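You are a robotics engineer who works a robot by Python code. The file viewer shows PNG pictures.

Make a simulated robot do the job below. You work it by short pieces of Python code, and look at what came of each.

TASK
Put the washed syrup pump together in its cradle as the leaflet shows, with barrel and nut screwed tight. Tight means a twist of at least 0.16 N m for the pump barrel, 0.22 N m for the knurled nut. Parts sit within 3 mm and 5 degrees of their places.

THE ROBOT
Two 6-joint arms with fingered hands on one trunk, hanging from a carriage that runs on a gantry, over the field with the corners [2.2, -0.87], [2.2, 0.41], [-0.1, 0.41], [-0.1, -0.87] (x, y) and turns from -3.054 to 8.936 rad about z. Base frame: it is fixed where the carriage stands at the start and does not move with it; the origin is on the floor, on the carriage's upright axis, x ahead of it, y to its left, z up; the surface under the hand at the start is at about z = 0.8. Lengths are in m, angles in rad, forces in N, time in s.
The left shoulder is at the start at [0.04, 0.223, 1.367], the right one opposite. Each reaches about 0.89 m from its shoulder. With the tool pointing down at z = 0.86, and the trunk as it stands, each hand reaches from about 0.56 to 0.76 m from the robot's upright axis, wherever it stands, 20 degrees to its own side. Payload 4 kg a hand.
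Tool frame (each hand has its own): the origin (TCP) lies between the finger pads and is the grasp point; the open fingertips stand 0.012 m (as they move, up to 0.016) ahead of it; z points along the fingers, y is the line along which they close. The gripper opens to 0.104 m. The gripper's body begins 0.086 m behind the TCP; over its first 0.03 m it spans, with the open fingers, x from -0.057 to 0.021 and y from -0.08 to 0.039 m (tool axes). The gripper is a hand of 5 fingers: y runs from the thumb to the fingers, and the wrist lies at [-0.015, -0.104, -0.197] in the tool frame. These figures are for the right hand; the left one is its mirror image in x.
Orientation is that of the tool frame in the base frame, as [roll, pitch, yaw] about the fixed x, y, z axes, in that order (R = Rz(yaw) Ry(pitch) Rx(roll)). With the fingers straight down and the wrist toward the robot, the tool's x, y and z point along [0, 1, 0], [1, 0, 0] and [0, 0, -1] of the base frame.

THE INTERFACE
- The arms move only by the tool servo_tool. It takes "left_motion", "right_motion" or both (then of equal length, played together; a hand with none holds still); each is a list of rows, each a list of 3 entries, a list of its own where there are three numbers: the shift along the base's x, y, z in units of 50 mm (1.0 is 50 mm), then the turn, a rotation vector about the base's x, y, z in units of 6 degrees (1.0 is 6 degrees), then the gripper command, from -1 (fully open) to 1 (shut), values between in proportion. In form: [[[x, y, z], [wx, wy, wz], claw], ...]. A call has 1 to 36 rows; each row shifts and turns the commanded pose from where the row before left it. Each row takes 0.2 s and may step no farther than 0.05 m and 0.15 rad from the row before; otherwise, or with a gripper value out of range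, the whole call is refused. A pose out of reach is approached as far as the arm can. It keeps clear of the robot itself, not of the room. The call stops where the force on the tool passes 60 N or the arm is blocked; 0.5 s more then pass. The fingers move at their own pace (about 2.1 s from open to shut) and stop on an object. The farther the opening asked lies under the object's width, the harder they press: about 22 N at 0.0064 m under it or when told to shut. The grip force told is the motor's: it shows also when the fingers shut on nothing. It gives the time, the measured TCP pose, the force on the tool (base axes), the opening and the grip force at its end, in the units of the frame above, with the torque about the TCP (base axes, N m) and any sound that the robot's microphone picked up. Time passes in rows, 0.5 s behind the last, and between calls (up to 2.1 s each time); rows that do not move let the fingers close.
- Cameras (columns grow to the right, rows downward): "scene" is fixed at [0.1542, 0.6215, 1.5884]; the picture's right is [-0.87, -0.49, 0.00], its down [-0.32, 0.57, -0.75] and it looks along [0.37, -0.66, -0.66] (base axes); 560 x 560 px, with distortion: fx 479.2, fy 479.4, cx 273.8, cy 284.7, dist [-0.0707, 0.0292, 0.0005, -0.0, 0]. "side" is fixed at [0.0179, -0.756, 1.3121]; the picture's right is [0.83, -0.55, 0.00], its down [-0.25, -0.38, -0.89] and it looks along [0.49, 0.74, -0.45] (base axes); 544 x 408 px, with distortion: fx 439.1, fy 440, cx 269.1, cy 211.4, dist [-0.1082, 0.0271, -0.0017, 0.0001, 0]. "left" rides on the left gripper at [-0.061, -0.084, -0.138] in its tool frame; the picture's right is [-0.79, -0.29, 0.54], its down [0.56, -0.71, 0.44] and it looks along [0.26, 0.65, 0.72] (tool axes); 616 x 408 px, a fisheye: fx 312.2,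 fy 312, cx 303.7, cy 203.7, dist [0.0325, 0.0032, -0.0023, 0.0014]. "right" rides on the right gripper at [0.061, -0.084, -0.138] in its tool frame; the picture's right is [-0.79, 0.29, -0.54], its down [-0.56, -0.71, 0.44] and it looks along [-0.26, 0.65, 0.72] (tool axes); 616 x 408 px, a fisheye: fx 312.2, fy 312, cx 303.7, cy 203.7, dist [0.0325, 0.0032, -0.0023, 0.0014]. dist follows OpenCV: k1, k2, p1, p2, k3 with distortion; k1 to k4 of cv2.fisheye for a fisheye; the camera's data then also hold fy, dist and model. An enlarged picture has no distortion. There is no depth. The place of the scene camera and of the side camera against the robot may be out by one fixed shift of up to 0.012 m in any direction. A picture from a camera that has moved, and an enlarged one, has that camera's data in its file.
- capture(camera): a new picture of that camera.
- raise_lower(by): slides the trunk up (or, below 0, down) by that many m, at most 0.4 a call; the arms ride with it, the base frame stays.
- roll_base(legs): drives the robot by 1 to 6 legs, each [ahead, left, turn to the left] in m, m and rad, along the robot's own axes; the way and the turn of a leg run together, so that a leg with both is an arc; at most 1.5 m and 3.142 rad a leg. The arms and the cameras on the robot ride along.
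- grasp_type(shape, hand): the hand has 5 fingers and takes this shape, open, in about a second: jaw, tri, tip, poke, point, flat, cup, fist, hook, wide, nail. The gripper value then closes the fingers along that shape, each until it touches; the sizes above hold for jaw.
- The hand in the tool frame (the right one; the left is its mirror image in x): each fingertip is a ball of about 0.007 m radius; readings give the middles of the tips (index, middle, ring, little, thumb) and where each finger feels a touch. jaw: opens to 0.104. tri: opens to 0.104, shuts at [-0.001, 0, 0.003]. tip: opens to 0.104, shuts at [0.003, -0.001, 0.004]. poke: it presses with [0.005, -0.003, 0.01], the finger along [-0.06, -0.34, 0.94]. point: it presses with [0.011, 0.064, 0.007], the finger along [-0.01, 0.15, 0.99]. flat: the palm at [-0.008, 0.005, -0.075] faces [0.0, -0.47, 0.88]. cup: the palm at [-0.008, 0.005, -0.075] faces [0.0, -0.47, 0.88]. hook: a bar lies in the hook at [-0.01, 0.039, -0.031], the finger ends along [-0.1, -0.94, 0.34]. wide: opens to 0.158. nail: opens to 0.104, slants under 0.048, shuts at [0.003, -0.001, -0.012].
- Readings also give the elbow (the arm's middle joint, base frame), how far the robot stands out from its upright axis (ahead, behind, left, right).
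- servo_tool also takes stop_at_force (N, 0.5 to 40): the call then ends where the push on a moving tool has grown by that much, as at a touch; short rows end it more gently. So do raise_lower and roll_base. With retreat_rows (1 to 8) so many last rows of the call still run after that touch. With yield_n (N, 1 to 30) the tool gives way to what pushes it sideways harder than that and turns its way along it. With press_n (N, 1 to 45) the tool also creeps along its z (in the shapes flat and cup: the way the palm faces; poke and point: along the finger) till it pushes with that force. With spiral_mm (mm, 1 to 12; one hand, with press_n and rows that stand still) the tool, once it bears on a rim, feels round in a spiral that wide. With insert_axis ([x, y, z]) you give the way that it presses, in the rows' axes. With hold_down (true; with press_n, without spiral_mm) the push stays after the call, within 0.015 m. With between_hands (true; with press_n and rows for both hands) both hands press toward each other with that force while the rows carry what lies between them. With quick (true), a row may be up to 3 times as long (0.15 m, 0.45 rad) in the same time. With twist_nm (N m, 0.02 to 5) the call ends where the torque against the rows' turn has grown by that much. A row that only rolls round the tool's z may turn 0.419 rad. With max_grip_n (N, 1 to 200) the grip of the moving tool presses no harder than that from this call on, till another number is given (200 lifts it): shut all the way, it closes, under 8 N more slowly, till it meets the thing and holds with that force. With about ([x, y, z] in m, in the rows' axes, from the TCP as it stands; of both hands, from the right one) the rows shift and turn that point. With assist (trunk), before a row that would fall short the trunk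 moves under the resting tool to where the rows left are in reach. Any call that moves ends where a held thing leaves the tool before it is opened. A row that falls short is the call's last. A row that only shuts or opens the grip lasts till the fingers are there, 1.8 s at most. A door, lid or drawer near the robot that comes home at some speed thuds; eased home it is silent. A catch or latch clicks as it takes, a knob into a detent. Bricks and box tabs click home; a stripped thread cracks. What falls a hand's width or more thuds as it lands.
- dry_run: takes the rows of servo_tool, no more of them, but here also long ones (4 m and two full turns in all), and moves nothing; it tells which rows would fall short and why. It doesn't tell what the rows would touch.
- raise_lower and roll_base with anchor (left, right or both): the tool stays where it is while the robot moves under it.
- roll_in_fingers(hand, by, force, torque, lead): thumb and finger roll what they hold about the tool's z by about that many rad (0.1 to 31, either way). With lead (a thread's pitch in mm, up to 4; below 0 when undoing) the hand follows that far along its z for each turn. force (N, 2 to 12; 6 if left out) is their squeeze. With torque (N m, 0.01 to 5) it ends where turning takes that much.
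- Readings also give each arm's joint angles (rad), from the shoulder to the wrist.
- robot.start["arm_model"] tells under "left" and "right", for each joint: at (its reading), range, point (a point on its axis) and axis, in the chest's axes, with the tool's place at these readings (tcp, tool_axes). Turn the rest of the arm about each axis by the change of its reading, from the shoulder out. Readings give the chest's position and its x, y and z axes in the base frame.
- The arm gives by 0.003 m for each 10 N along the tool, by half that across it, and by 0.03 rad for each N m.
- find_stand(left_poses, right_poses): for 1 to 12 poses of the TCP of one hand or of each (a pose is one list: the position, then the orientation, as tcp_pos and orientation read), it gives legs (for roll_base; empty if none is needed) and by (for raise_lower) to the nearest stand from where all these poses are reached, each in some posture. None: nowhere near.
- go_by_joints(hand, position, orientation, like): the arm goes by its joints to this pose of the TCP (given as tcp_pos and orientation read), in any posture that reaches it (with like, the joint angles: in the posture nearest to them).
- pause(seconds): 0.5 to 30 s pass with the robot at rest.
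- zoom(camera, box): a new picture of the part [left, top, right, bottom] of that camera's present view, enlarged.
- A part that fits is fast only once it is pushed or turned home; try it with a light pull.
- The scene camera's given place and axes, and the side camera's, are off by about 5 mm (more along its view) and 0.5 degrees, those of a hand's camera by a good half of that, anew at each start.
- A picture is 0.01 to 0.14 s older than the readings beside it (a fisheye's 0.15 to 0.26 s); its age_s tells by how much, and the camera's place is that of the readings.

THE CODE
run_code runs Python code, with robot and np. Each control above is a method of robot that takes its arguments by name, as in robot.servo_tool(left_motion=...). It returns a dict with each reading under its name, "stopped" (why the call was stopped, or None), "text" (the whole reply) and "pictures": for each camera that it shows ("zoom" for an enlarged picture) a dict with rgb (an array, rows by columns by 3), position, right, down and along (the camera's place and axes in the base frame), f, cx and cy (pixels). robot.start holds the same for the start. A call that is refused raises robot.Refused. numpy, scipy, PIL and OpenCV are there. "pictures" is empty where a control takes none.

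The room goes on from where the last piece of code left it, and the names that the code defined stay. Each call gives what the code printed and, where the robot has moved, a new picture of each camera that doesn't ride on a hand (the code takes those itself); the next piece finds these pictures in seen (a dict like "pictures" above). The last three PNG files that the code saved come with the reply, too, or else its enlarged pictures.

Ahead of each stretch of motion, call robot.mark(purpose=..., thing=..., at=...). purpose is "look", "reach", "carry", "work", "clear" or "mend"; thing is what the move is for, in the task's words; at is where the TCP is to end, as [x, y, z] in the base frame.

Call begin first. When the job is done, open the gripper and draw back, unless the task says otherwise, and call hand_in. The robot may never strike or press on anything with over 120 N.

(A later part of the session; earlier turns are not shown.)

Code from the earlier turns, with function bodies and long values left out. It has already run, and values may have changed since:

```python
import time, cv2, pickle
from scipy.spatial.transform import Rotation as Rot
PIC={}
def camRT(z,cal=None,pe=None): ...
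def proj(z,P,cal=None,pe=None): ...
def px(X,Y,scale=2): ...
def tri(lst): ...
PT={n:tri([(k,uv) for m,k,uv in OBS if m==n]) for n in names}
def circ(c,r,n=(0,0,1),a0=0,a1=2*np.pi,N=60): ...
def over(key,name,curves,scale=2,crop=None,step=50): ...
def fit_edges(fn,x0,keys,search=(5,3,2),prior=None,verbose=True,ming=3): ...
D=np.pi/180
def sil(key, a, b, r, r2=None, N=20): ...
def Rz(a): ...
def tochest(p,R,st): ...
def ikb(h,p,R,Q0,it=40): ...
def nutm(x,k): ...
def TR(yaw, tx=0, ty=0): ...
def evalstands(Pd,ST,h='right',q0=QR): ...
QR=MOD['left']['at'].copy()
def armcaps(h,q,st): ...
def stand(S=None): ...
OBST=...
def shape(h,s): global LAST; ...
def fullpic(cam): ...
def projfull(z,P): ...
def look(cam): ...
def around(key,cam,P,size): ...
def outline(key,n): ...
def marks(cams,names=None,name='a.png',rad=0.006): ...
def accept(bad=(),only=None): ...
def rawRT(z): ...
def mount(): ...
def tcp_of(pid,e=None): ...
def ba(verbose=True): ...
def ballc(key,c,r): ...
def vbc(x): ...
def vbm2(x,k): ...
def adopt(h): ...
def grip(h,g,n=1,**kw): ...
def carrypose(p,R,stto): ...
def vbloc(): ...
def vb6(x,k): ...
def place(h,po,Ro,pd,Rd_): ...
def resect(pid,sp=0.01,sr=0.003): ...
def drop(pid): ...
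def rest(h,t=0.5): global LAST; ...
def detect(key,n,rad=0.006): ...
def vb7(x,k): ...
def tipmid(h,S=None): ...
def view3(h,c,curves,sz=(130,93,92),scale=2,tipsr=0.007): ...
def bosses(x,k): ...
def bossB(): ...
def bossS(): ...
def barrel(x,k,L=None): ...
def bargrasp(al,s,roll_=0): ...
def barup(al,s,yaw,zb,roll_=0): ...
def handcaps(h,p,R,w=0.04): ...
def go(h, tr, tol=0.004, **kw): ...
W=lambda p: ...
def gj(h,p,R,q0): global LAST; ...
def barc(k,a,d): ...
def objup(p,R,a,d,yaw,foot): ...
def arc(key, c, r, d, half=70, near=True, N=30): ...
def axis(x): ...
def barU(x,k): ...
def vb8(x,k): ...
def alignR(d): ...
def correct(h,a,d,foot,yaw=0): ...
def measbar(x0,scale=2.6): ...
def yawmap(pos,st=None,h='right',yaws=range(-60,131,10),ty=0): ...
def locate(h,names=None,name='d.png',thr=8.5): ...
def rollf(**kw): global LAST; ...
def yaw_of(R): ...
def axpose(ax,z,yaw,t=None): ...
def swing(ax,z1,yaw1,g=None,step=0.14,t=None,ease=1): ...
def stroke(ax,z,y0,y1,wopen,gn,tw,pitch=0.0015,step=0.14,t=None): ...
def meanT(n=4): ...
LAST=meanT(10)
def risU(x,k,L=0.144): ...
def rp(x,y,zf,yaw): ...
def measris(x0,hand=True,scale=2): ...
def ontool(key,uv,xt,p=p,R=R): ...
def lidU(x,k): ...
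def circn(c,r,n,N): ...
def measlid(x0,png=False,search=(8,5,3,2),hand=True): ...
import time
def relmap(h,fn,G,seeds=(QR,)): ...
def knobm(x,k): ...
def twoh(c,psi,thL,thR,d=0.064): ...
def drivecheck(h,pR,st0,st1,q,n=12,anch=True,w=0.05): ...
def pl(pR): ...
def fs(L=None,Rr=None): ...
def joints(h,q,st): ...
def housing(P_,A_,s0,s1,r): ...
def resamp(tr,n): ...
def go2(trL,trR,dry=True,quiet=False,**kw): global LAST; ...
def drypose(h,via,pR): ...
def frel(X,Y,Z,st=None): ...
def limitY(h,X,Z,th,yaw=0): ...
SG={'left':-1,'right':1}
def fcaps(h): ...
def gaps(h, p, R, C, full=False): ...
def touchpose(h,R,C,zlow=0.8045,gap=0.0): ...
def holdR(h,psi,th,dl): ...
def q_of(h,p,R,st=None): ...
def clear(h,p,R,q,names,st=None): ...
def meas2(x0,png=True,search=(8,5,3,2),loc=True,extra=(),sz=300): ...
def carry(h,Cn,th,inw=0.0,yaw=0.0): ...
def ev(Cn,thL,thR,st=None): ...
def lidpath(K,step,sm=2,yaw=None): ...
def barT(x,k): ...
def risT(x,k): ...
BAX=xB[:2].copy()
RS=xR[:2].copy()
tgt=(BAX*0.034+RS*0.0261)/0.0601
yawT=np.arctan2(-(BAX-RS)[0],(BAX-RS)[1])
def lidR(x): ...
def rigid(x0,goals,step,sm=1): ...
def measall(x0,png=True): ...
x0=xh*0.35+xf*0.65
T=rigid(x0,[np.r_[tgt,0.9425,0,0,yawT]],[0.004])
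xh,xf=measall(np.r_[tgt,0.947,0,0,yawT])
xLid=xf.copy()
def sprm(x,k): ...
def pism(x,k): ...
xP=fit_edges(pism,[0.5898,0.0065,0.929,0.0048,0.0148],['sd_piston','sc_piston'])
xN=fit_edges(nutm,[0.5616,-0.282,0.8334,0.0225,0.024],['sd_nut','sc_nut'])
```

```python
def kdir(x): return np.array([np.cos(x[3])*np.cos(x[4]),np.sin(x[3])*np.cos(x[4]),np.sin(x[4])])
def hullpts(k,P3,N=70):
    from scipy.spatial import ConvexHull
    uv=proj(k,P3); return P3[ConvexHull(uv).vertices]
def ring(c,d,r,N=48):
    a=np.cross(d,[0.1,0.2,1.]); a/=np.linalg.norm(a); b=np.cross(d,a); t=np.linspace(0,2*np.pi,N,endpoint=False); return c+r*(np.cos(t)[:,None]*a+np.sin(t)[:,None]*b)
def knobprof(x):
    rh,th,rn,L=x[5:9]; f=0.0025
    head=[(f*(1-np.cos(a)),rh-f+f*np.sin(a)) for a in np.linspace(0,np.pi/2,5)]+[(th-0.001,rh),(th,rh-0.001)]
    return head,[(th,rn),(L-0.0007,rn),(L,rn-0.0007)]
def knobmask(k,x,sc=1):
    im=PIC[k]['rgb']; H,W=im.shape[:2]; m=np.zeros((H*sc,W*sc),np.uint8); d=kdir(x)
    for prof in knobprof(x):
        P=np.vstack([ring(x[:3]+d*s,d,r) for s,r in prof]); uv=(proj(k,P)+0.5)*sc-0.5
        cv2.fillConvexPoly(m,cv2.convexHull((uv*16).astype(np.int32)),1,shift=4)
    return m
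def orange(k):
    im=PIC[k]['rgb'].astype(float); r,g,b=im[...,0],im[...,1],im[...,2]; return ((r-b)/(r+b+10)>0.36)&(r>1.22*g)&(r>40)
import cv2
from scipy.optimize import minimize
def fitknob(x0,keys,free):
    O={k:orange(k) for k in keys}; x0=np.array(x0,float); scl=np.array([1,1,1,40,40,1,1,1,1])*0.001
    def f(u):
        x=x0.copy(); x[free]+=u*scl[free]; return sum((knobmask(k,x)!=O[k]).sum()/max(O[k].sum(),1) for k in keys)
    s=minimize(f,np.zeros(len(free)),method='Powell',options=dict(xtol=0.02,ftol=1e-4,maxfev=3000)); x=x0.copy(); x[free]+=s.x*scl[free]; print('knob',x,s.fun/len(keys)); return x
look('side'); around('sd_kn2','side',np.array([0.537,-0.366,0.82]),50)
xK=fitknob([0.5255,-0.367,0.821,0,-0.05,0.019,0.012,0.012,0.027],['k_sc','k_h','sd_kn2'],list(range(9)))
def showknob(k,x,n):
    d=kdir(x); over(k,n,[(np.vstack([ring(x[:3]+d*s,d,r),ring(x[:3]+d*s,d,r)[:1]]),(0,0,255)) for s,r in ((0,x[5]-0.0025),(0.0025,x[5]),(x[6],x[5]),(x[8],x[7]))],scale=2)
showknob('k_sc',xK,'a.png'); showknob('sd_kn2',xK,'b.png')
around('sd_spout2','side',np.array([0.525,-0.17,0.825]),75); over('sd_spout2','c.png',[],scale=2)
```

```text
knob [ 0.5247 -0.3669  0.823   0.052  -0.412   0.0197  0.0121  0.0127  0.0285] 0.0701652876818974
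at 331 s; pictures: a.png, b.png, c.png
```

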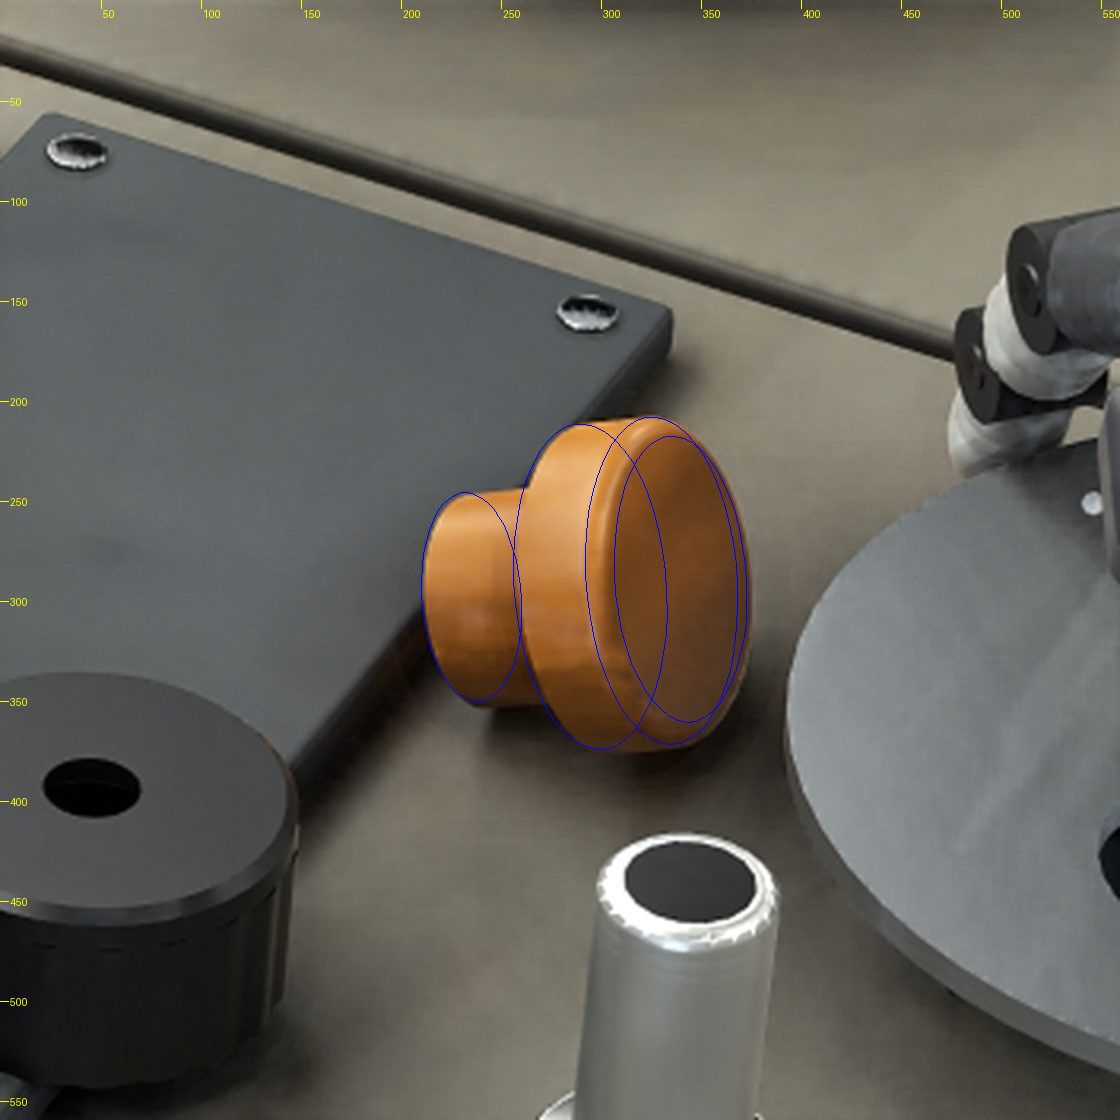

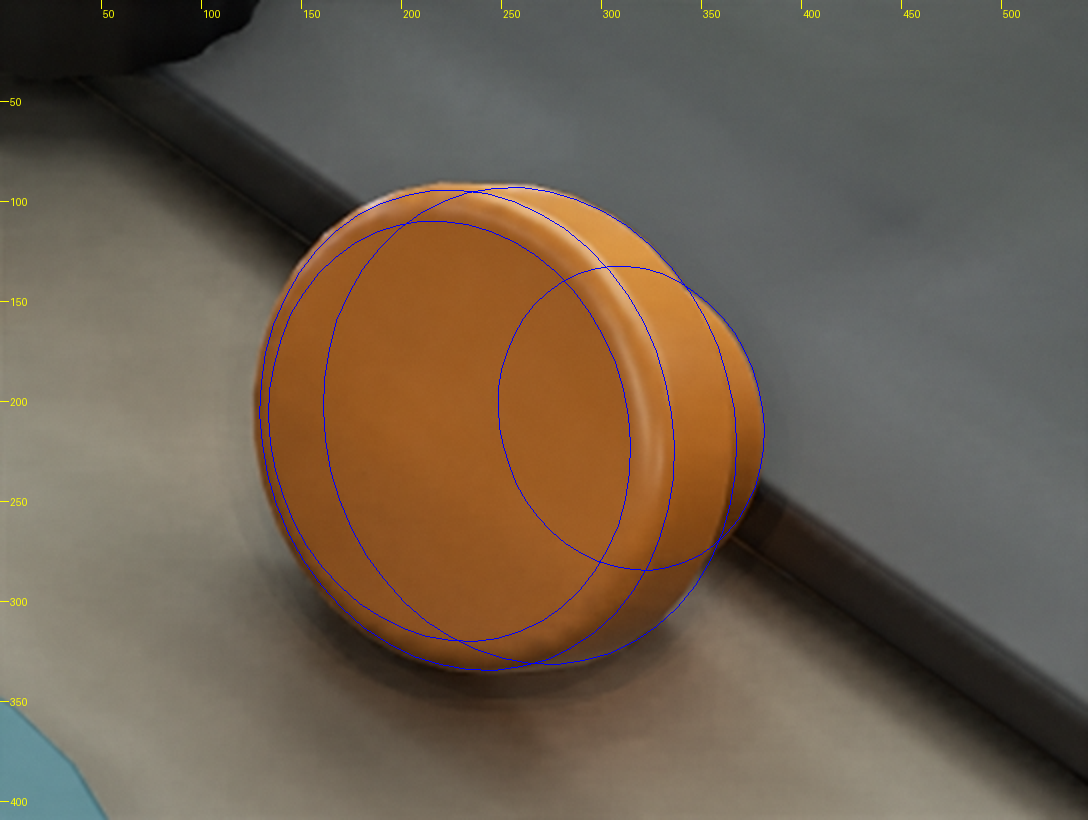

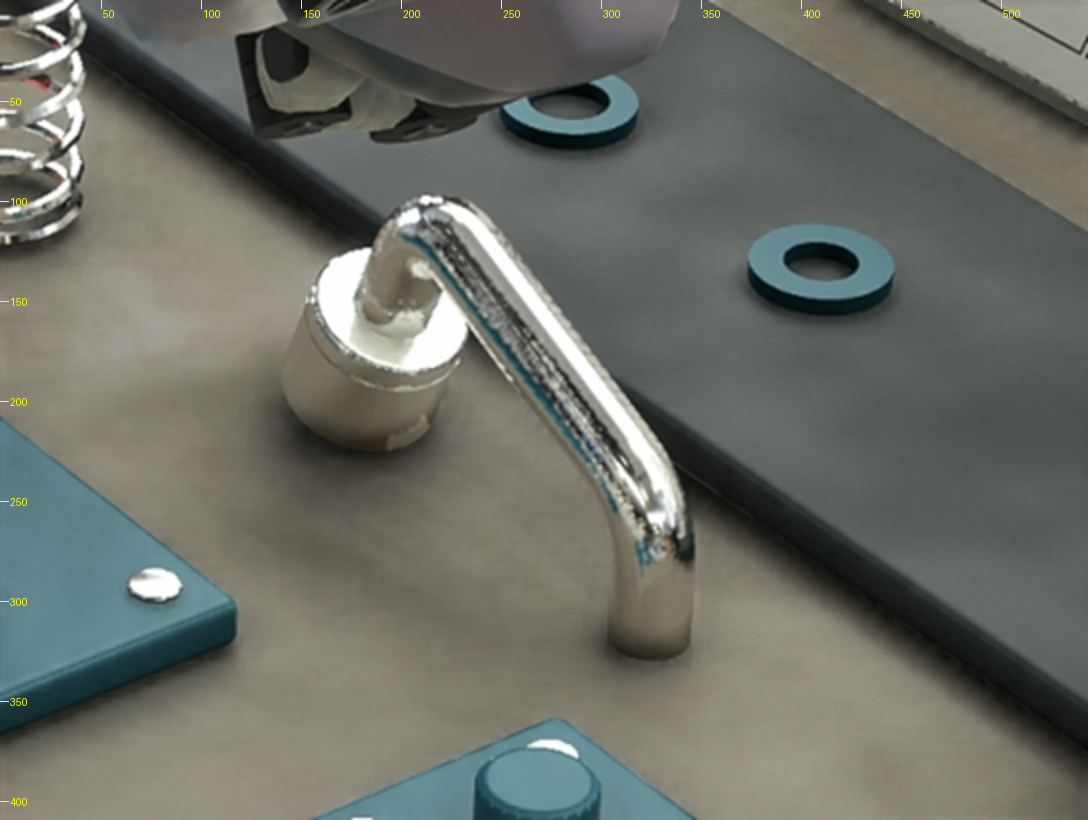

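```python
for n,a,b in (('socket top',(415,728),(392,305)),('bend1',(478,548),(428,228)),('bend2',(632,485),(652,520)),('tip',(632,590),(650,640))):
    print(n,tri([('sc_spout',px(*a)),('sd_spout2',px(*b))]))
def spR(x): return Rz(x[3])@Rot.from_rotvec([0,x[4],0]).as_matrix()@Rot.from_rotvec([x[5],0,0]).as_matrix()
def spline(sh):
    rs,hs,rp,h1,a2,h2,a3,h3,f1,f2=sh
    K=np.array([[0,hs],[0,h1],[a2,h2],[a3,h3]]); P=[K[0]]
    for i,f in ((1,f1),(2,f2)):
        u=(K[i-1]-K[i])/np.linalg.norm(K[i-1]-K[i]); v=(K[i+1]-K[i])/np.linalg.norm(K[i+1]-K[i]); A,B=K[i]+u*f,K[i]+v*f
        P+=list(np.linspace(P[-1],A,8 if i==1 else 22)[1:]); t=np.linspace(0,1,10)[1:,None]; P+=list((1-t)**2*A+2*t*(1-t)*K[i]+t**2*B)
    P+=list(np.linspace(P[-1],K[3],7)[1:]); P=np.array(P); return np.c_[P[:,0],np.zeros(len(P)),P[:,1]]
def spm(x,k,sh=None):
    sh=(x[6:] if len(x)>6 else SPS) if sh is None else sh; R=spR(x); c=x[:3]; d=R[:,2]; P=c+spline(sh)@R.T; cam=camRT(PIC[k])[1]
    t=np.gradient(P,axis=0); w=np.cross(t,P-cam); w/=np.linalg.norm(w,axis=1)[:,None]
    return [P[4:]+sh[2]*w[4:],P[4:]-sh[2]*w[4:]]+sil(k,c+d*0.002,c+d*(sh[1]-0.002),sh[0],N=14)+[arc(k,c,sh[0]-0.0003,d,65,N=18),arc(k,P[-1],sh[2],P[-1]-P[-2],60,N=10)]
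x0=np.r_[0.5268,-0.1345,0.805,-93*D,0.27,0, 0.012,0.021,0.0057,0.050,0.066,0.040,0.069,0.018,0.012,0.009]
for k,n in (('sc_spout','a.png'),('sd_spout2','b.png')): over(k,n,[(c,(255,0,0)) for c in spm(x0,k)],scale=2)
```

```text
socket top [ 0.5274 -0.1324  0.8221]
bend1 [ 0.5243 -0.1454  0.844 ]
bend2 [ 0.5254 -0.1946  0.8196]
tip [ 0.5251 -0.1957  0.7997]
at 331 s; pictures: a.png, b.png
```

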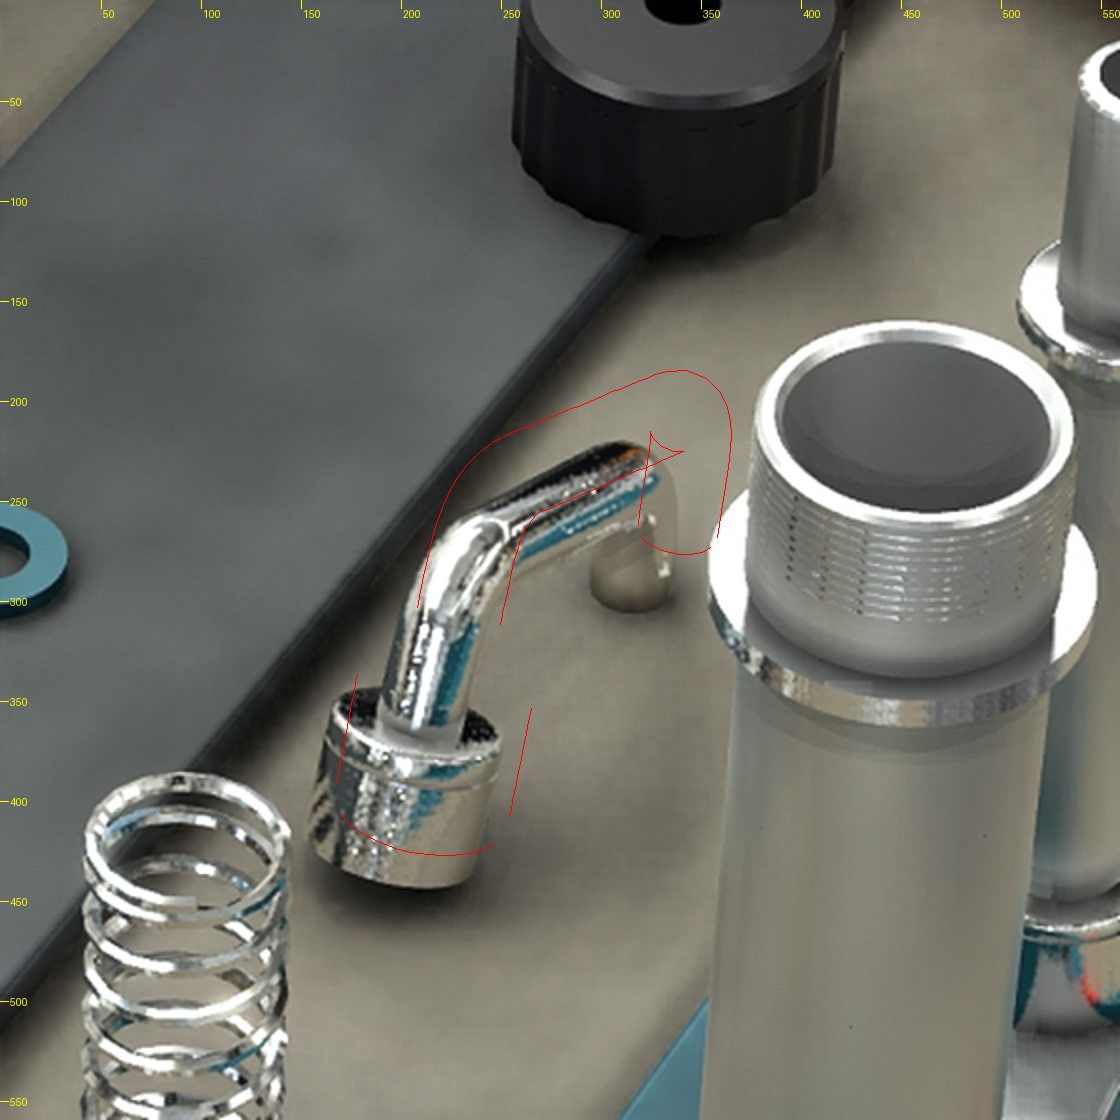

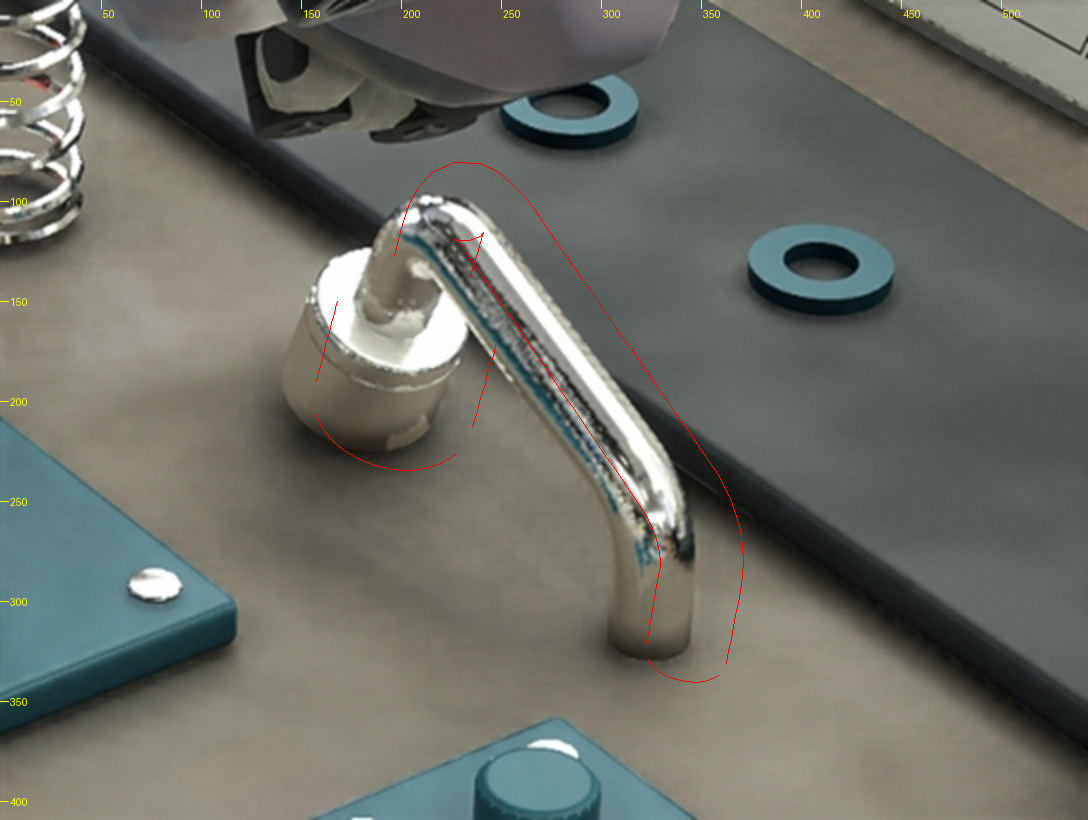

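```python
x0=np.r_[0.5275,-0.1272,0.8045,-92*D,0.29,0, 0.012,0.0185,0.0055,0.047,0.060,0.035,0.067,0.017,0.012,0.009]
pr=np.r_[[0.003]*3,0.1,0.1,0.01,0.001,0.001,0.0005,[0.004]*5,0.003,0.003]
xS=fit_edges(spm,x0,['sc_spout','sd_spout2'],search=(12,8,5,3,2),prior=pr); SPS=xS[6:].copy(); print(np.degrees(xS[3:6]))
for k,n in (('sc_spout','a.png'),('sd_spout2','b.png')): over(k,n,[(c,(255,0,0)) for c in spm(xS,k)],scale=2)
print((xS[:3]+spline(SPS)@spR(xS).T)[[0,7,10,13,16,26,37,42,-1]])
```

```text
fit [ 0.527  -0.1259  0.8045 -1.5784  0.3829 -0.0061  0.0118  0.0185  0.0045  0.0433  0.0577  0.0429  0.0667  0.0209  0.0068  0.0122] med res 0.41 303
[-90.4335  21.9404  -0.352 ]
[[ 0.527  -0.1328  0.8216]
 [ 0.5271 -0.1396  0.8383]
 [ 0.5271 -0.1417  0.8415]
 [ 0.5271 -0.1446  0.8428]
 [ 0.5271 -0.1484  0.8421]
 [ 0.527  -0.1654  0.835 ]
 [ 0.5268 -0.1842  0.8273]
 [ 0.5267 -0.1932  0.8198]
 [ 0.5266 -0.1956  0.7989]]
at 331 s; pictures: a.png, b.png
```

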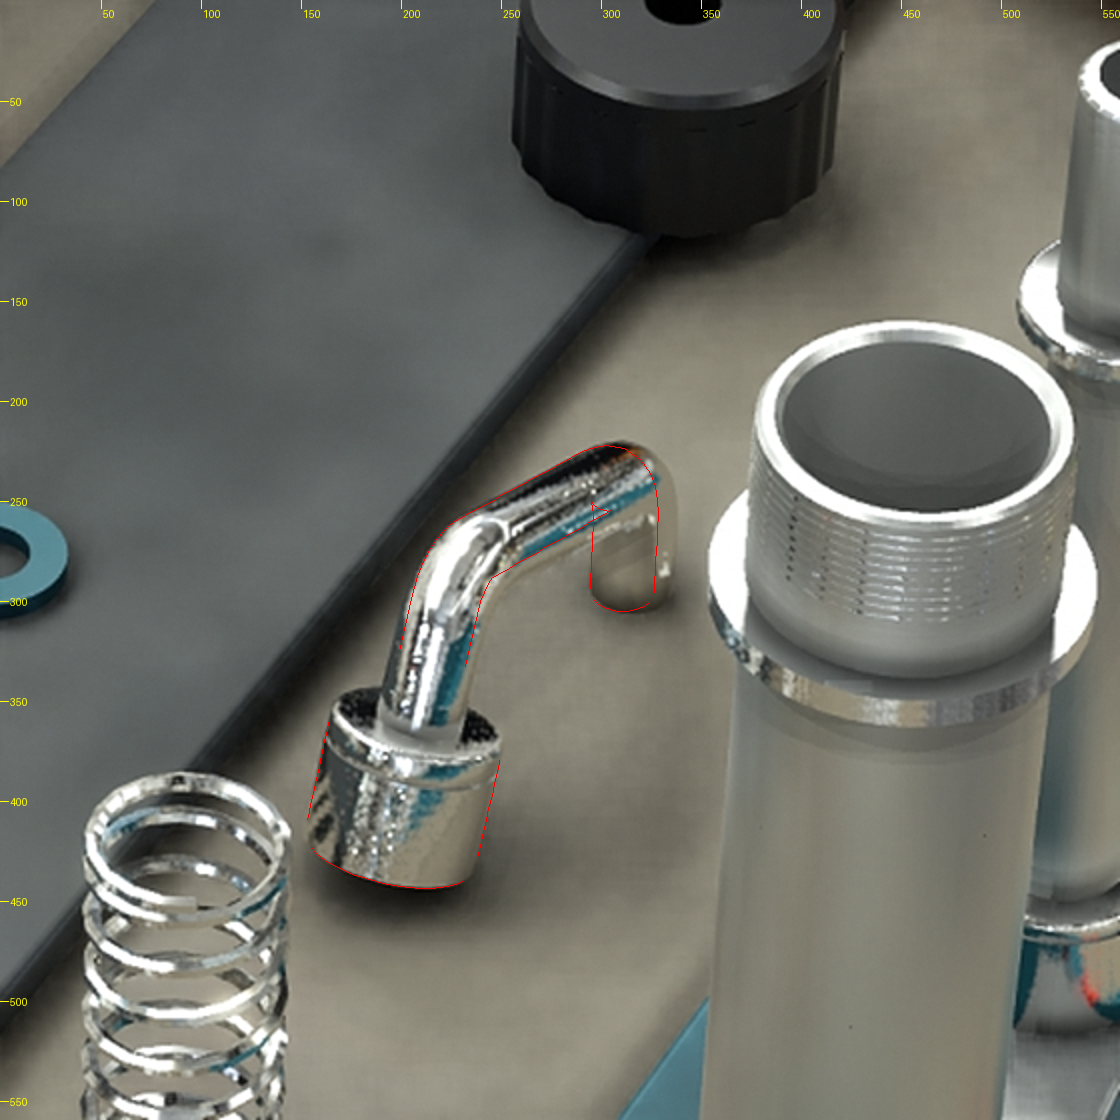

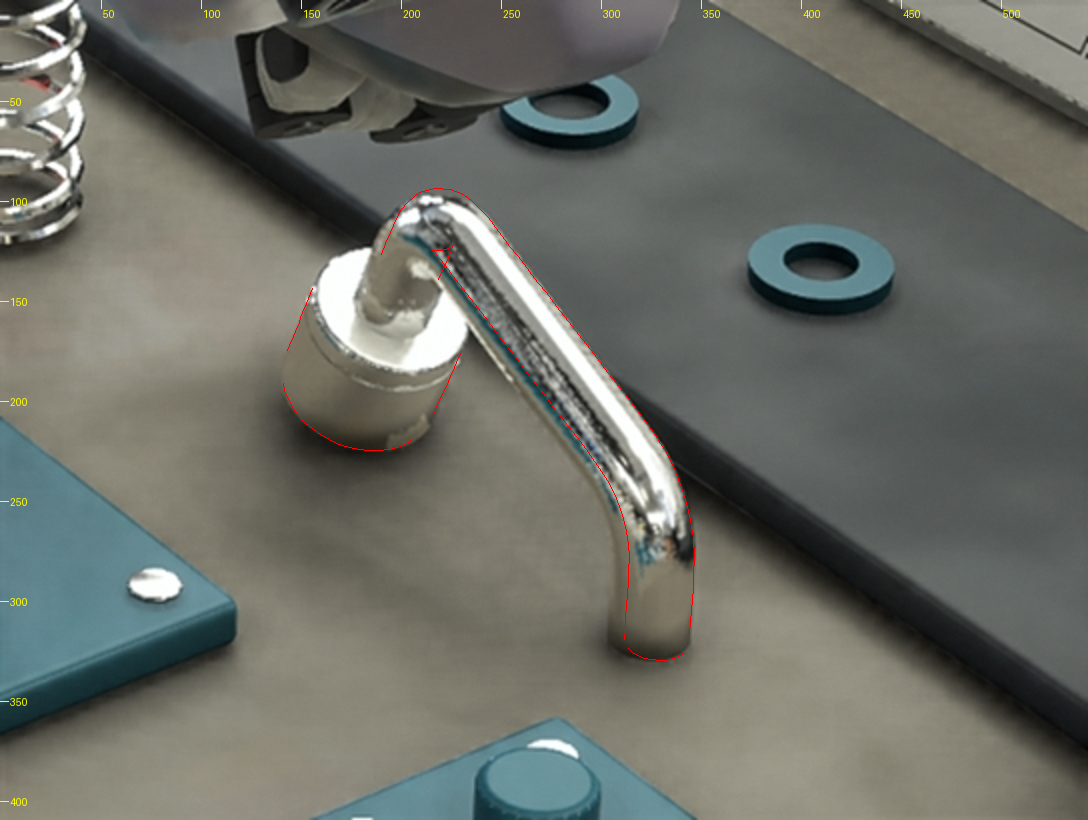

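```python
x0=xS.copy(); x0[8]=0.0056; x0[3]=-91.3*D; x0[9]=0.0425; x0[11]=0.0423; x0[14]=0.010; x0[13]=0.022
pr=np.r_[[0.001]*3,0.03,0.03,0.002,0.0003,0.0001,0.00001,[0.002]*5,0.002,0.002]
xS=fit_edges(spm,x0,['sc_spout','sd_spout2'],search=(2.5,2),prior=pr); SPS=xS[6:].copy(); print(np.degrees(xS[3:6]))
for k,n in (('sc_spout','a.png'),('sd_spout2','b.png')): over(k,n,[(c,(255,0,0)) for c in spm(xS,k)],scale=2)

# finer hand model and distance fields of the things about
def hand2(h,w,shp='tip'):
    W=[0.008,0.05,0.094]; I=lambda *a:np.array([np.interp(w,W,np.array(a)[:,j]) for j in range(3)])
    iP=I((0.010,0.034,-0.034),(0.011,0.042,-0.0353),(0.011,0.048,-0.0375)); iD=I((0.007,0.021,-0.008),(0.0098,0.0386,-0.0102),(0.011,0.055,-0.013)); iT=I((0.0055,0.0105,0.0045),(0.008,0.032,0.004),(0.0105,0.056,0.003))
    tM=I((0.003,-0.037,-0.048),(0.003,-0.043,-0.0517),(0.002,-0.0414,-0.0537)); tI=I((0,-0.026,-0.016),(0.001,-0.0407,-0.0172),(0,-0.052,-0.02)); tT=I((0,-0.012,0.0035),(0,-0.033,0.0026),(0,-0.058,0.002))
    L=[('ix0',(0.012,0.027,-0.075),iP,0.0105),('ix1',iP,iD,0.009),('ix2',iD,iT,0.0075),('th0',(0.006,-0.035,-0.095),tM,0.0155),('th1',tM,tI,0.0105),('th2',tI,tT,0.008),
       ('palm1',(0.004,-0.05,-0.122),(0.006,0.022,-0.08),0.017),('palm2',(-0.038,-0.05,-0.122),(-0.042,0.012,-0.085),0.017),('palm3',(-0.017,-0.05,-0.122),(-0.017,0.02,-0.082),0.017),
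       ('flange',(-0.015,-0.071,-0.153),(-0.015,-0.058,-0.135),0.04),('cam',(0.061,-0.088,-0.142),(0.066,-0.105,-0.16),0.02),('brk',(0.02,-0.08,-0.15),(0.06,-0.092,-0.148),0.012),
       ('rg0',(-0.03,0.022,-0.08),(-0.029,0.0255,-0.0355),0.0105),('rg1',(-0.029,0.0255,-0.0355),(-0.027,0.0,-0.037),0.0095),('rg2',(-0.027,0.0,-0.037),(-0.026,-0.007,-0.055),0.0075),
       ('lt0',(-0.049,0.012,-0.083),(-0.047,0.015,-0.0455),0.0095),('lt1',(-0.047,0.015,-0.0455),(-0.044,-0.005,-0.048),0.009)]
    if shp=='tip': L+=[('md0',(-0.01,0.028,-0.078),(-0.01,0.033,-0.03),0.0105),('md1',(-0.01,0.033,-0.03),(-0.01,0.004,-0.0313),0.0095),('md2',(-0.01,0.004,-0.0313),(-0.01,-0.0046,-0.0476),0.0075)]
    else: L+=[('md0',(-0.01,0.028,-0.078),(-0.01,iP[1]+0.008,-0.035),0.0105),('md1',(-0.01,iP[1]+0.008,-0.035),(-0.01,iD[1]+0.003,-0.01),0.009),('md2',(-0.01,iD[1]+0.003,-0.01),(-0.01,iT[1],0.004),0.0075)]
    m=np.array([SG[h],1,1.]); s=np.linspace(0,1,9)[:,None]
    return np.vstack([(np.array(a)+(np.array(b)-np.array(a))*s)*m for n,a,b,r in L]),np.repeat([r for n,a,b,r in L],9),np.repeat([n for n,a,b,r in L],9)
def dcyl(P,c,r,z0,z1):
    a=np.linalg.norm(P[:,:2]-np.array(c[:2]),axis=1)-r; b=np.abs(P[:,2]-(z0+z1)/2)-(z1-z0)/2
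    return np.hypot(np.maximum(a,0),np.maximum(b,0))+np.minimum(np.maximum(a,b),0)
def dseg(P,a,b,r):
    a=np.array(a,float);b=np.array(b,float); t=np.clip((P-a)@(b-a)/((b-a)@(b-a)+1e-12),0,1); return np.linalg.norm(P-a-t[:,None]*(b-a),axis=1)-r
def dbox(P,lo,hi):
    q=np.abs(P-(np.array(lo)+hi)/2)-(np.array(hi)-lo)/2; return np.linalg.norm(np.maximum(q,0),axis=1)+np.minimum(q.max(1),0)
SPP=xS[:3]+spline(SPS)@spR(xS).T
SDF={'lid':lambda P:dcyl(P,xLid,0.0661,0.9427,0.9467),'barrel':lambda P:dcyl(P,BAX,0.0186,0.81,0.9657),'riser':lambda P:dcyl(P,RS,0.0086,0.81,0.9758),
 'spring':lambda P:dcyl(P,(0.5163,-0.048),0.013,0.8,0.874),'piston':lambda P:np.minimum(dcyl(P,xP,0.0048,0.8,0.9294),dcyl(P,xP,0.015,0.8,0.823)),
 'nut':lambda P:dcyl(P,xN,0.0242,0.8,0.8333),'knob':lambda P:dseg(P,xK[:3]+0.006*kdir(xK),xK[:3]+0.012*kdir(xK),0.0205),
 'spout':lambda P:np.minimum(np.linalg.norm(P[:,None]-SPP[None],axis=2).min(1)-0.0057,dseg(P,xS[:3],SPP[0],0.012)),
 'table':lambda P:dbox(P,(0.312,-2,0.76),(1.0,2,0.801)),'rack':lambda P:dbox(P,(0.553,-0.442,0.8),(0.652,0.19,0.8085)),
 'ped':lambda P:np.minimum(dcyl(P,(0.4411,-0.3704),0.03,0.8,0.8224),dbox(P,(0.407,-0.404,0.8),(0.475,-0.336,0.809))),
 'pegs':lambda P:np.minimum(dcyl(P,(0.471,-0.235),0.0075,0.8,0.822),dcyl(P,(0.6,-0.021),0.007,0.8,0.835)),
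 'cradle':lambda P:dbox(P,(0.385,-0.17,0.8),(0.478,-0.01,0.83)),
 'leaf':lambda P:np.min([dseg(P,*OBST['leaf%d'%i]) for i in range(14)],0),'urn':lambda P:np.minimum(dcyl(P,(0.64,-0.625),0.125,0.8,1.2),dseg(P,(0.58,-0.475,1.08),(0.70,-0.475,1.08),0.02)),
 'tap':lambda P:np.minimum(dseg(P,*OBST['tap']),dseg(P,*OBST['tapn']))}
print({k:np.round(v,3) for k,v in PT.items() if k[:2] in('k_','c_')}, OBST['leaf0'],OBST['leaf13'])
HELDP={'left':[],'right':[]}
def body(h,p,R,w,q,st,shp='tip',arm=True):
    P,r,nm=hand2(h,w,shp); s=np.linspace(0,1,9)[:,None]
    for a,b,rr in HELDP[h]: P=np.vstack([P,np.array(a)+(np.array(b)-np.array(a))*s]); r=np.r_[r,[rr]*9]; nm=np.r_[nm,['held']*9]
    P=p+P@R.T
    if arm:
        for n,a,b,rr in armcaps(h,q,st): P=np.vstack([P,a+(b-a)*s]); r=np.r_[r,[rr]*9]; nm=np.r_[nm,[n]*9]
    return P,r,nm
def chk(h,tr,st=None,q=None,skip=(),shp='tip',thr=0.025,quiet=False):
    st_=st or stand(); q=np.array(LAST[h+'_joint angles']) if q is None else q; worst={}; mm=9; em=0; svm=9; dqm=0
    for i,(p,R,g) in enumerate(tr):
        pc,Rc=tochest(p,R,st_); Q,e,mg,sv=ikb(h,pc[None],Rc[None],q[None],20 if i else 60); dqm=max(dqm,np.abs(Q[0]-q).max()) if i else 0; q=Q[0]; mm=min(mm,mg[0]); em=max(em,e[0]); svm=min(svm,sv[0])
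        P,r,nm=body(h,p,R,(1-g)*0.052,q,st_,shp)
        for o,f in SDF.items():
            if o in skip: continue
            d=f(P)-r; j=d.argmin()
            if o not in worst or d[j]<worst[o][0]: worst[o]=(round(float(d[j]),4),str(nm[j]),i)
    if not quiet: print(h,'rows',len(tr)-1,'margin %.2f sv %.3f ikerr %.4f dq %.2f'%(mm,svm,em,dqm),'q',q.round(2),{k:v for k,v in worst.items() if v[0]<thr})
    return q
```

```text
fit [ 0.527  -0.1259  0.8045 -1.596   0.3828 -0.0058  0.0118  0.0185  0.0056  0.0423  0.0577  0.0424  0.0665  0.0218  0.0105  0.0124] med res 0.36 302
[-91.4451  21.935   -0.3327]
{'c_mm': array([ 0.395, -0.156,  0.809]), 'c_mp': array([ 0.395, -0.024,  0.809]), 'c_pm': array([ 0.467, -0.156,  0.809]), 'c_pp': array([ 0.467, -0.024,  0.809]), 'k_mm': array([ 0.565, -0.431,  0.809]), 'k_mp': array([0.565, 0.211, 0.809]), 'k_pm': array([ 0.638, -0.431,  0.809]), 'k_pp': array([0.637, 0.211, 0.809])} (array([ 0.6728, -0.0123,  0.8   ]), array([ 0.6888, -0.4303,  0.8   ]), 0.005) (array([ 0.8248, -0.0033,  1.06  ]), array([ 0.8408, -0.4213,  1.06  ]), 0.005)
at 331 s; pictures: a.png, b.png
```

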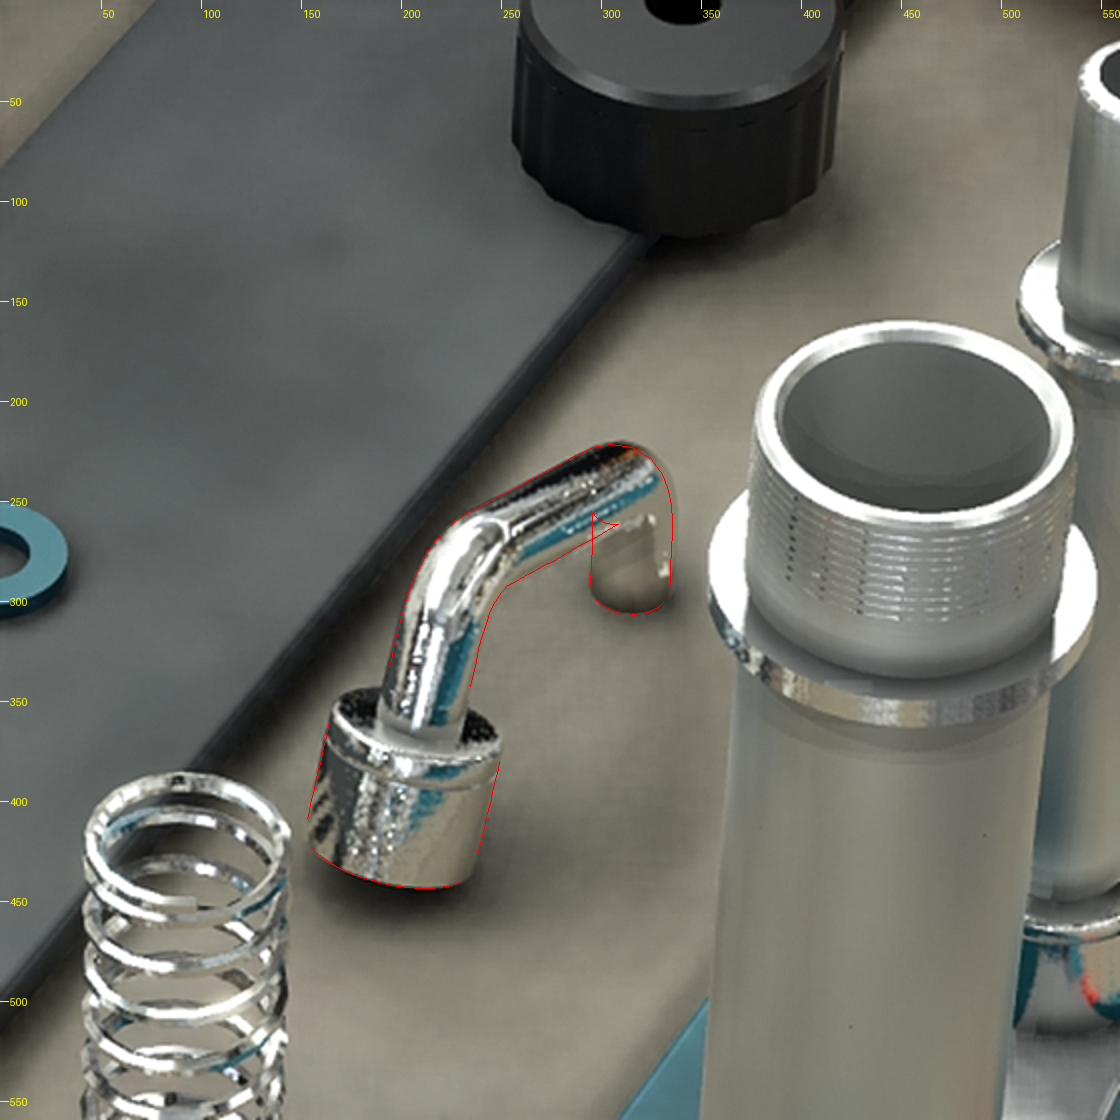

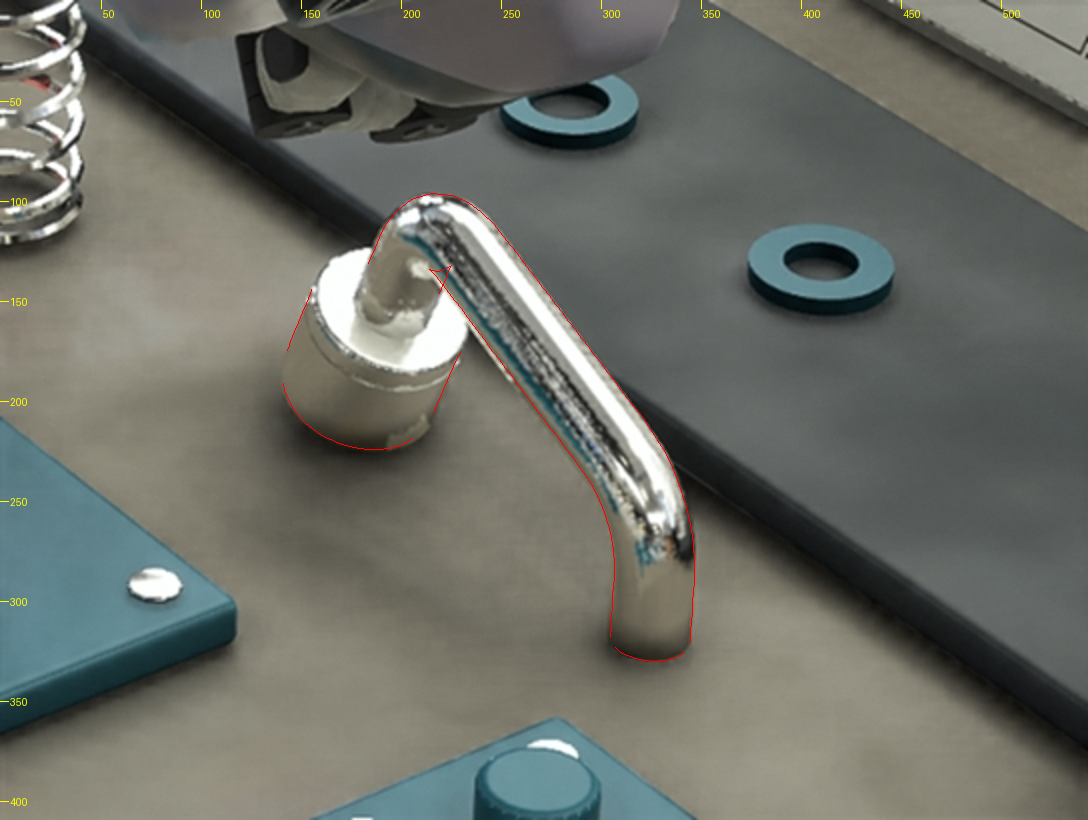

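```python
SDF['rack']=lambda P:dbox(P,(0.557,-0.439,0.8),(0.646,0.219,0.8085))
SDF['cradle']=lambda P:np.minimum(dbox(P,(0.388,-0.163,0.8),(0.474,-0.017,0.809)),dbox(P,(0.406,-0.147,0.8),(0.457,-0.037,0.83)))
def hclear(h,p,R,w,skip,shp='tip',extra=None):
    P,r,nm=body(h,p,R,w,None,None,shp,arm=False)
    P=np.vstack([P,p+R@np.array([-0.015*SG[h],-0.104,-0.197])]); r=np.r_[r,0.05]
    fs=[f for o,f in SDF.items() if o not in skip]+(extra or [])
    return min((f(P)-r).min() for f in fs)
def pinch(h,c,R,t=(0.003,-0.001,0.0035)): return np.array(c)-R@(np.array(t)*[SG[h],1,1]),R
cur=stand()
print('spring / piston with the left hand from this stand: clearance, margins (pick, high, low)')
for th in (25,35,45):
    for yaw in (20,0,-20,-40,-60):
        R=TR(yaw,0,-th); o=[]
        for c,zs,skip,w in (((0.5163,-0.048,0.868),(1.045,0.975),['spring'],0.045),((0.5905,0.0074,0.917),(1.085,1.02),['spring','piston'],0.03)):
            p,_=pinch('left',c,R); cl=hclear('left',p,R,w,skip)
            PR=[(p,R)]+[pinch('left',np.r_[BAX,z_],R) for z_ in zs]
            E=evalstands(dict(enumerate(PR)),[cur],'left',QR); o.append((round(float(cl),3),[round(float(min(E[i][0][0],E[i][1][0]*8)),2) for i in range(3)]))
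        print(th,yaw,o)
```

```text
spring / piston with the left hand from this stand: clearance, margins (pick, high, low)
25 20 [(-0.01, [-1.0, -1.0, -1.0]), (0.076, [-1.0, -1.0, -1.0])]
25 0 [(0.006, [-1.0, -1.0, -1.0]), (0.078, [-1.0, -1.0, -1.0])]
25 -20 [(0.015, [-1.0, -1.0, -1.0]), (0.076, [-1.0, -1.0, -1.0])]
25 -40 [(-0.007, [-1.0, -1.0, -1.0]), (0.076, [-1.0, -1.0, -1.0])]
25 -60 [(-0.005, [-1.0, -1.0, -1.0]), (0.075, [-1.0, -1.0, -1.0])]
35 20 [(-0.0, [-1.0, -1.0, -1.0]), (0.078, [-1.0, -1.0, -1.0])]
35 0 [(0.017, [-1.0, -1.0, -1.0]), (0.079, [-1.0, -1.0, -1.0])]
35 -20 [(0.01, [-1.0, -1.0, 0.01]), (0.077, [-1.0, -1.0, -1.0])]
35 -40 [(-0.013, [-1.0, 0.02, 0.04]), (0.076, [-1.0, 0.01, 0.03])]
35 -60 [(-0.019, [-1.0, 0.02, -1.0]), (0.072, [-1.0, 0.01, 0.03])]
45 20 [(0.012, [0.01, -1.0, -1.0]), (0.078, [-1.0, -1.0, -1.0])]
45 0 [(0.027, [-1.0, -1.0, -1.0]), (0.079, [-1.0, -1.0, -1.0])]
45 -20 [(0.008, [-1.0, 0.06, 0.08]), (0.078, [-1.0, 0.04, 0.06])]
45 -40 [(-0.013, [-1.0, 0.08, 0.1]), (0.077, [-1.0, 0.08, 0.09])]
45 -60 [(-0.017, [-1.0, -1.0, -1.0]), (0.065, [-1.0, 0.06, -1.0])]
at 331 s; pictures: none, as the robot has not moved
```

```python
ST=[(x,y,a*D,zz) for x in (-0.097,-0.03,0.04) for y in np.arange(-0.62,0.41,0.06) for a in (-40,-25,-10,5,20,35) for zz in (1.30,1.38,1.46)]
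STa=np.array(ST); print(len(ST))
def marg(h,pR):
    c,s=np.cos(STa[:,2]),np.sin(STa[:,2]); Rc=np.zeros((len(ST),3,3)); Rc[:,0,0]=c;Rc[:,0,1]=s;Rc[:,1,0]=-s;Rc[:,1,1]=c;Rc[:,2,2]=1
    pc=np.einsum('nij,nj->ni',Rc,pR[0]-STa[:,[0,1,3]]); Rt=Rc@pR[1]
    wr=pc+Rt@np.array([-0.015*SG[h],-0.104,-0.197]); sh=np.array([0.04,-SG[h]*0.223,0]); ok=(np.linalg.norm(wr-sh,axis=1)<0.70)&(wr[:,1]*-SG[h]>0.12)
    s_=np.full(len(ST),-1.)
    if ok.any():
        Q,e,mg,sv=ikb(h,pc[ok],Rt[ok],np.tile(QR,(ok.sum(),1)),30); s_[ok]=np.where(e<3e-4,np.minimum(mg*1.5,sv*8),-1)
    return s_
rodF=[lambda P:dcyl(P,BAX,0.0048,0.9,1.035),lambda P:dcyl(P,BAX,0.0242,0.94,0.973)]
OPT={}
t0=time.time()
for h in SG:
    s=SG[h]; O={k:[] for k in ('spring','piston','nutpick','knob','spout')}
    for yaw in range(-120,121,20):
        for th in (-45,-30,0,30,45):
            R=TR(yaw,0,s*th)
            p,_=pinch(h,(0.5163,-0.048,0.868),R)
            if hclear(h,p,R,0.045,['spring'])>0.012: O['spring'].append(((yaw,th),(p,R),lambda y2,th=th,h=h:[pinch(h,np.r_[BAX,z_],TR(y2,0,SG[h]*th)) for z_ in (1.045,0.975)]))
            p,_=pinch(h,(0.5905,0.0074,0.917),R)
            if th>=0 and hclear(h,p,R,0.03,['spring','piston'])>0.012: O['piston'].append(((yaw,th),(p,R),lambda y2,th=th,h=h:[pinch(h,np.r_[BAX,z_],TR(y2,0,SG[h]*th)) for z_ in (1.085,1.02)]))
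        R=TR(yaw); p,_=pinch(h,(0.5621,-0.2819,0.826),R)
        if hclear(h,p,R,0.065,['nut','rack','table'])>0.01: O['nutpick'].append(((yaw,0),(p,R),lambda y2,h=h:[pinch(h,np.r_[BAX,z_],TR(y2)) for z_ in (1.058,0.97)]))
    OPT[h]=O; print(h,{k:[o[0] for o in v] for k,v in O.items() if k=='spring' or k=='nutpick'})
SC={}
for h in SG:
    for k in ('spring','piston','nutpick'):
        cache={}; bestS=np.full(len(ST),-1.); arg=[None]*len(ST)
        for (yaw,th),pR,fn in OPT[h][k]:
            a=marg(h,pR)
            if a.max()<0.1: continue
            if th not in cache:
                Ys=list(range(-100,101,25)); M=np.array([np.min([marg(h,x) for x in fn(y2)],0) for y2 in Ys]); cache[th]=(M.max(0),np.array(Ys)[M.argmax(0)])
            sc=np.minimum(a,cache[th][0])
            for i in np.where(sc>bestS)[0]: bestS[i]=sc[i]; arg[i]=(yaw,th,int(cache[th][1][i]))
        SC[h,k]=(bestS,arg); print(h,k,round(time.time()-t0))
    Ys=np.arange(-130,131,10); M=np.array([marg(h,pinch(h,np.r_[BAX,0.968],TR(y))) for y in Ys])>0.15; rngs=[]
    for i in range(len(ST)):
        bestr=(0,0,0); j=0
        while j<len(Ys):
            if M[j,i]:
                k_=j
                while k_+1<len(Ys) and M[k_+1,i]: k_+=1
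                bestr=max(bestr,(int(Ys[k_]-Ys[j]),int(Ys[j]),int(Ys[k_]))); j=k_
            j+=1
        rngs.append(bestr)
    SC[h,'screw']=(np.array([r[0] for r in rngs])/400.,rngs)
print(time.time()-t0)
```

```text
972
left {'spring': [(-120, 30), (-120, 45), (-100, 30), (-60, 0), (-20, 30), (0, 45), (40, -45), (60, -45), (80, -45)], 'nutpick': [(-120, 0), (-100, 0), (-80, 0), (-60, 0), (-40, 0), (-20, 0), (0, 0), (20, 0), (40, 0), (60, 0), (80, 0), (100, 0), (120, 0)]}
right {'spring': [(0, -45), (40, 45), (60, 30), (60, 45), (80, 30), (80, 45)], 'nutpick': [(-120, 0), (-100, 0), (-80, 0), (-60, 0), (-40, 0), (-20, 0), (0, 0), (20, 0), (40, 0), (60, 0), (80, 0), (100, 0), (120, 0)]}
left spring 16
left piston 34
left nutpick 39
right spring 50
right piston 64
right nutpick 67
70.21401071548462
at 331 s; pictures: none, as the robot has not moved
```

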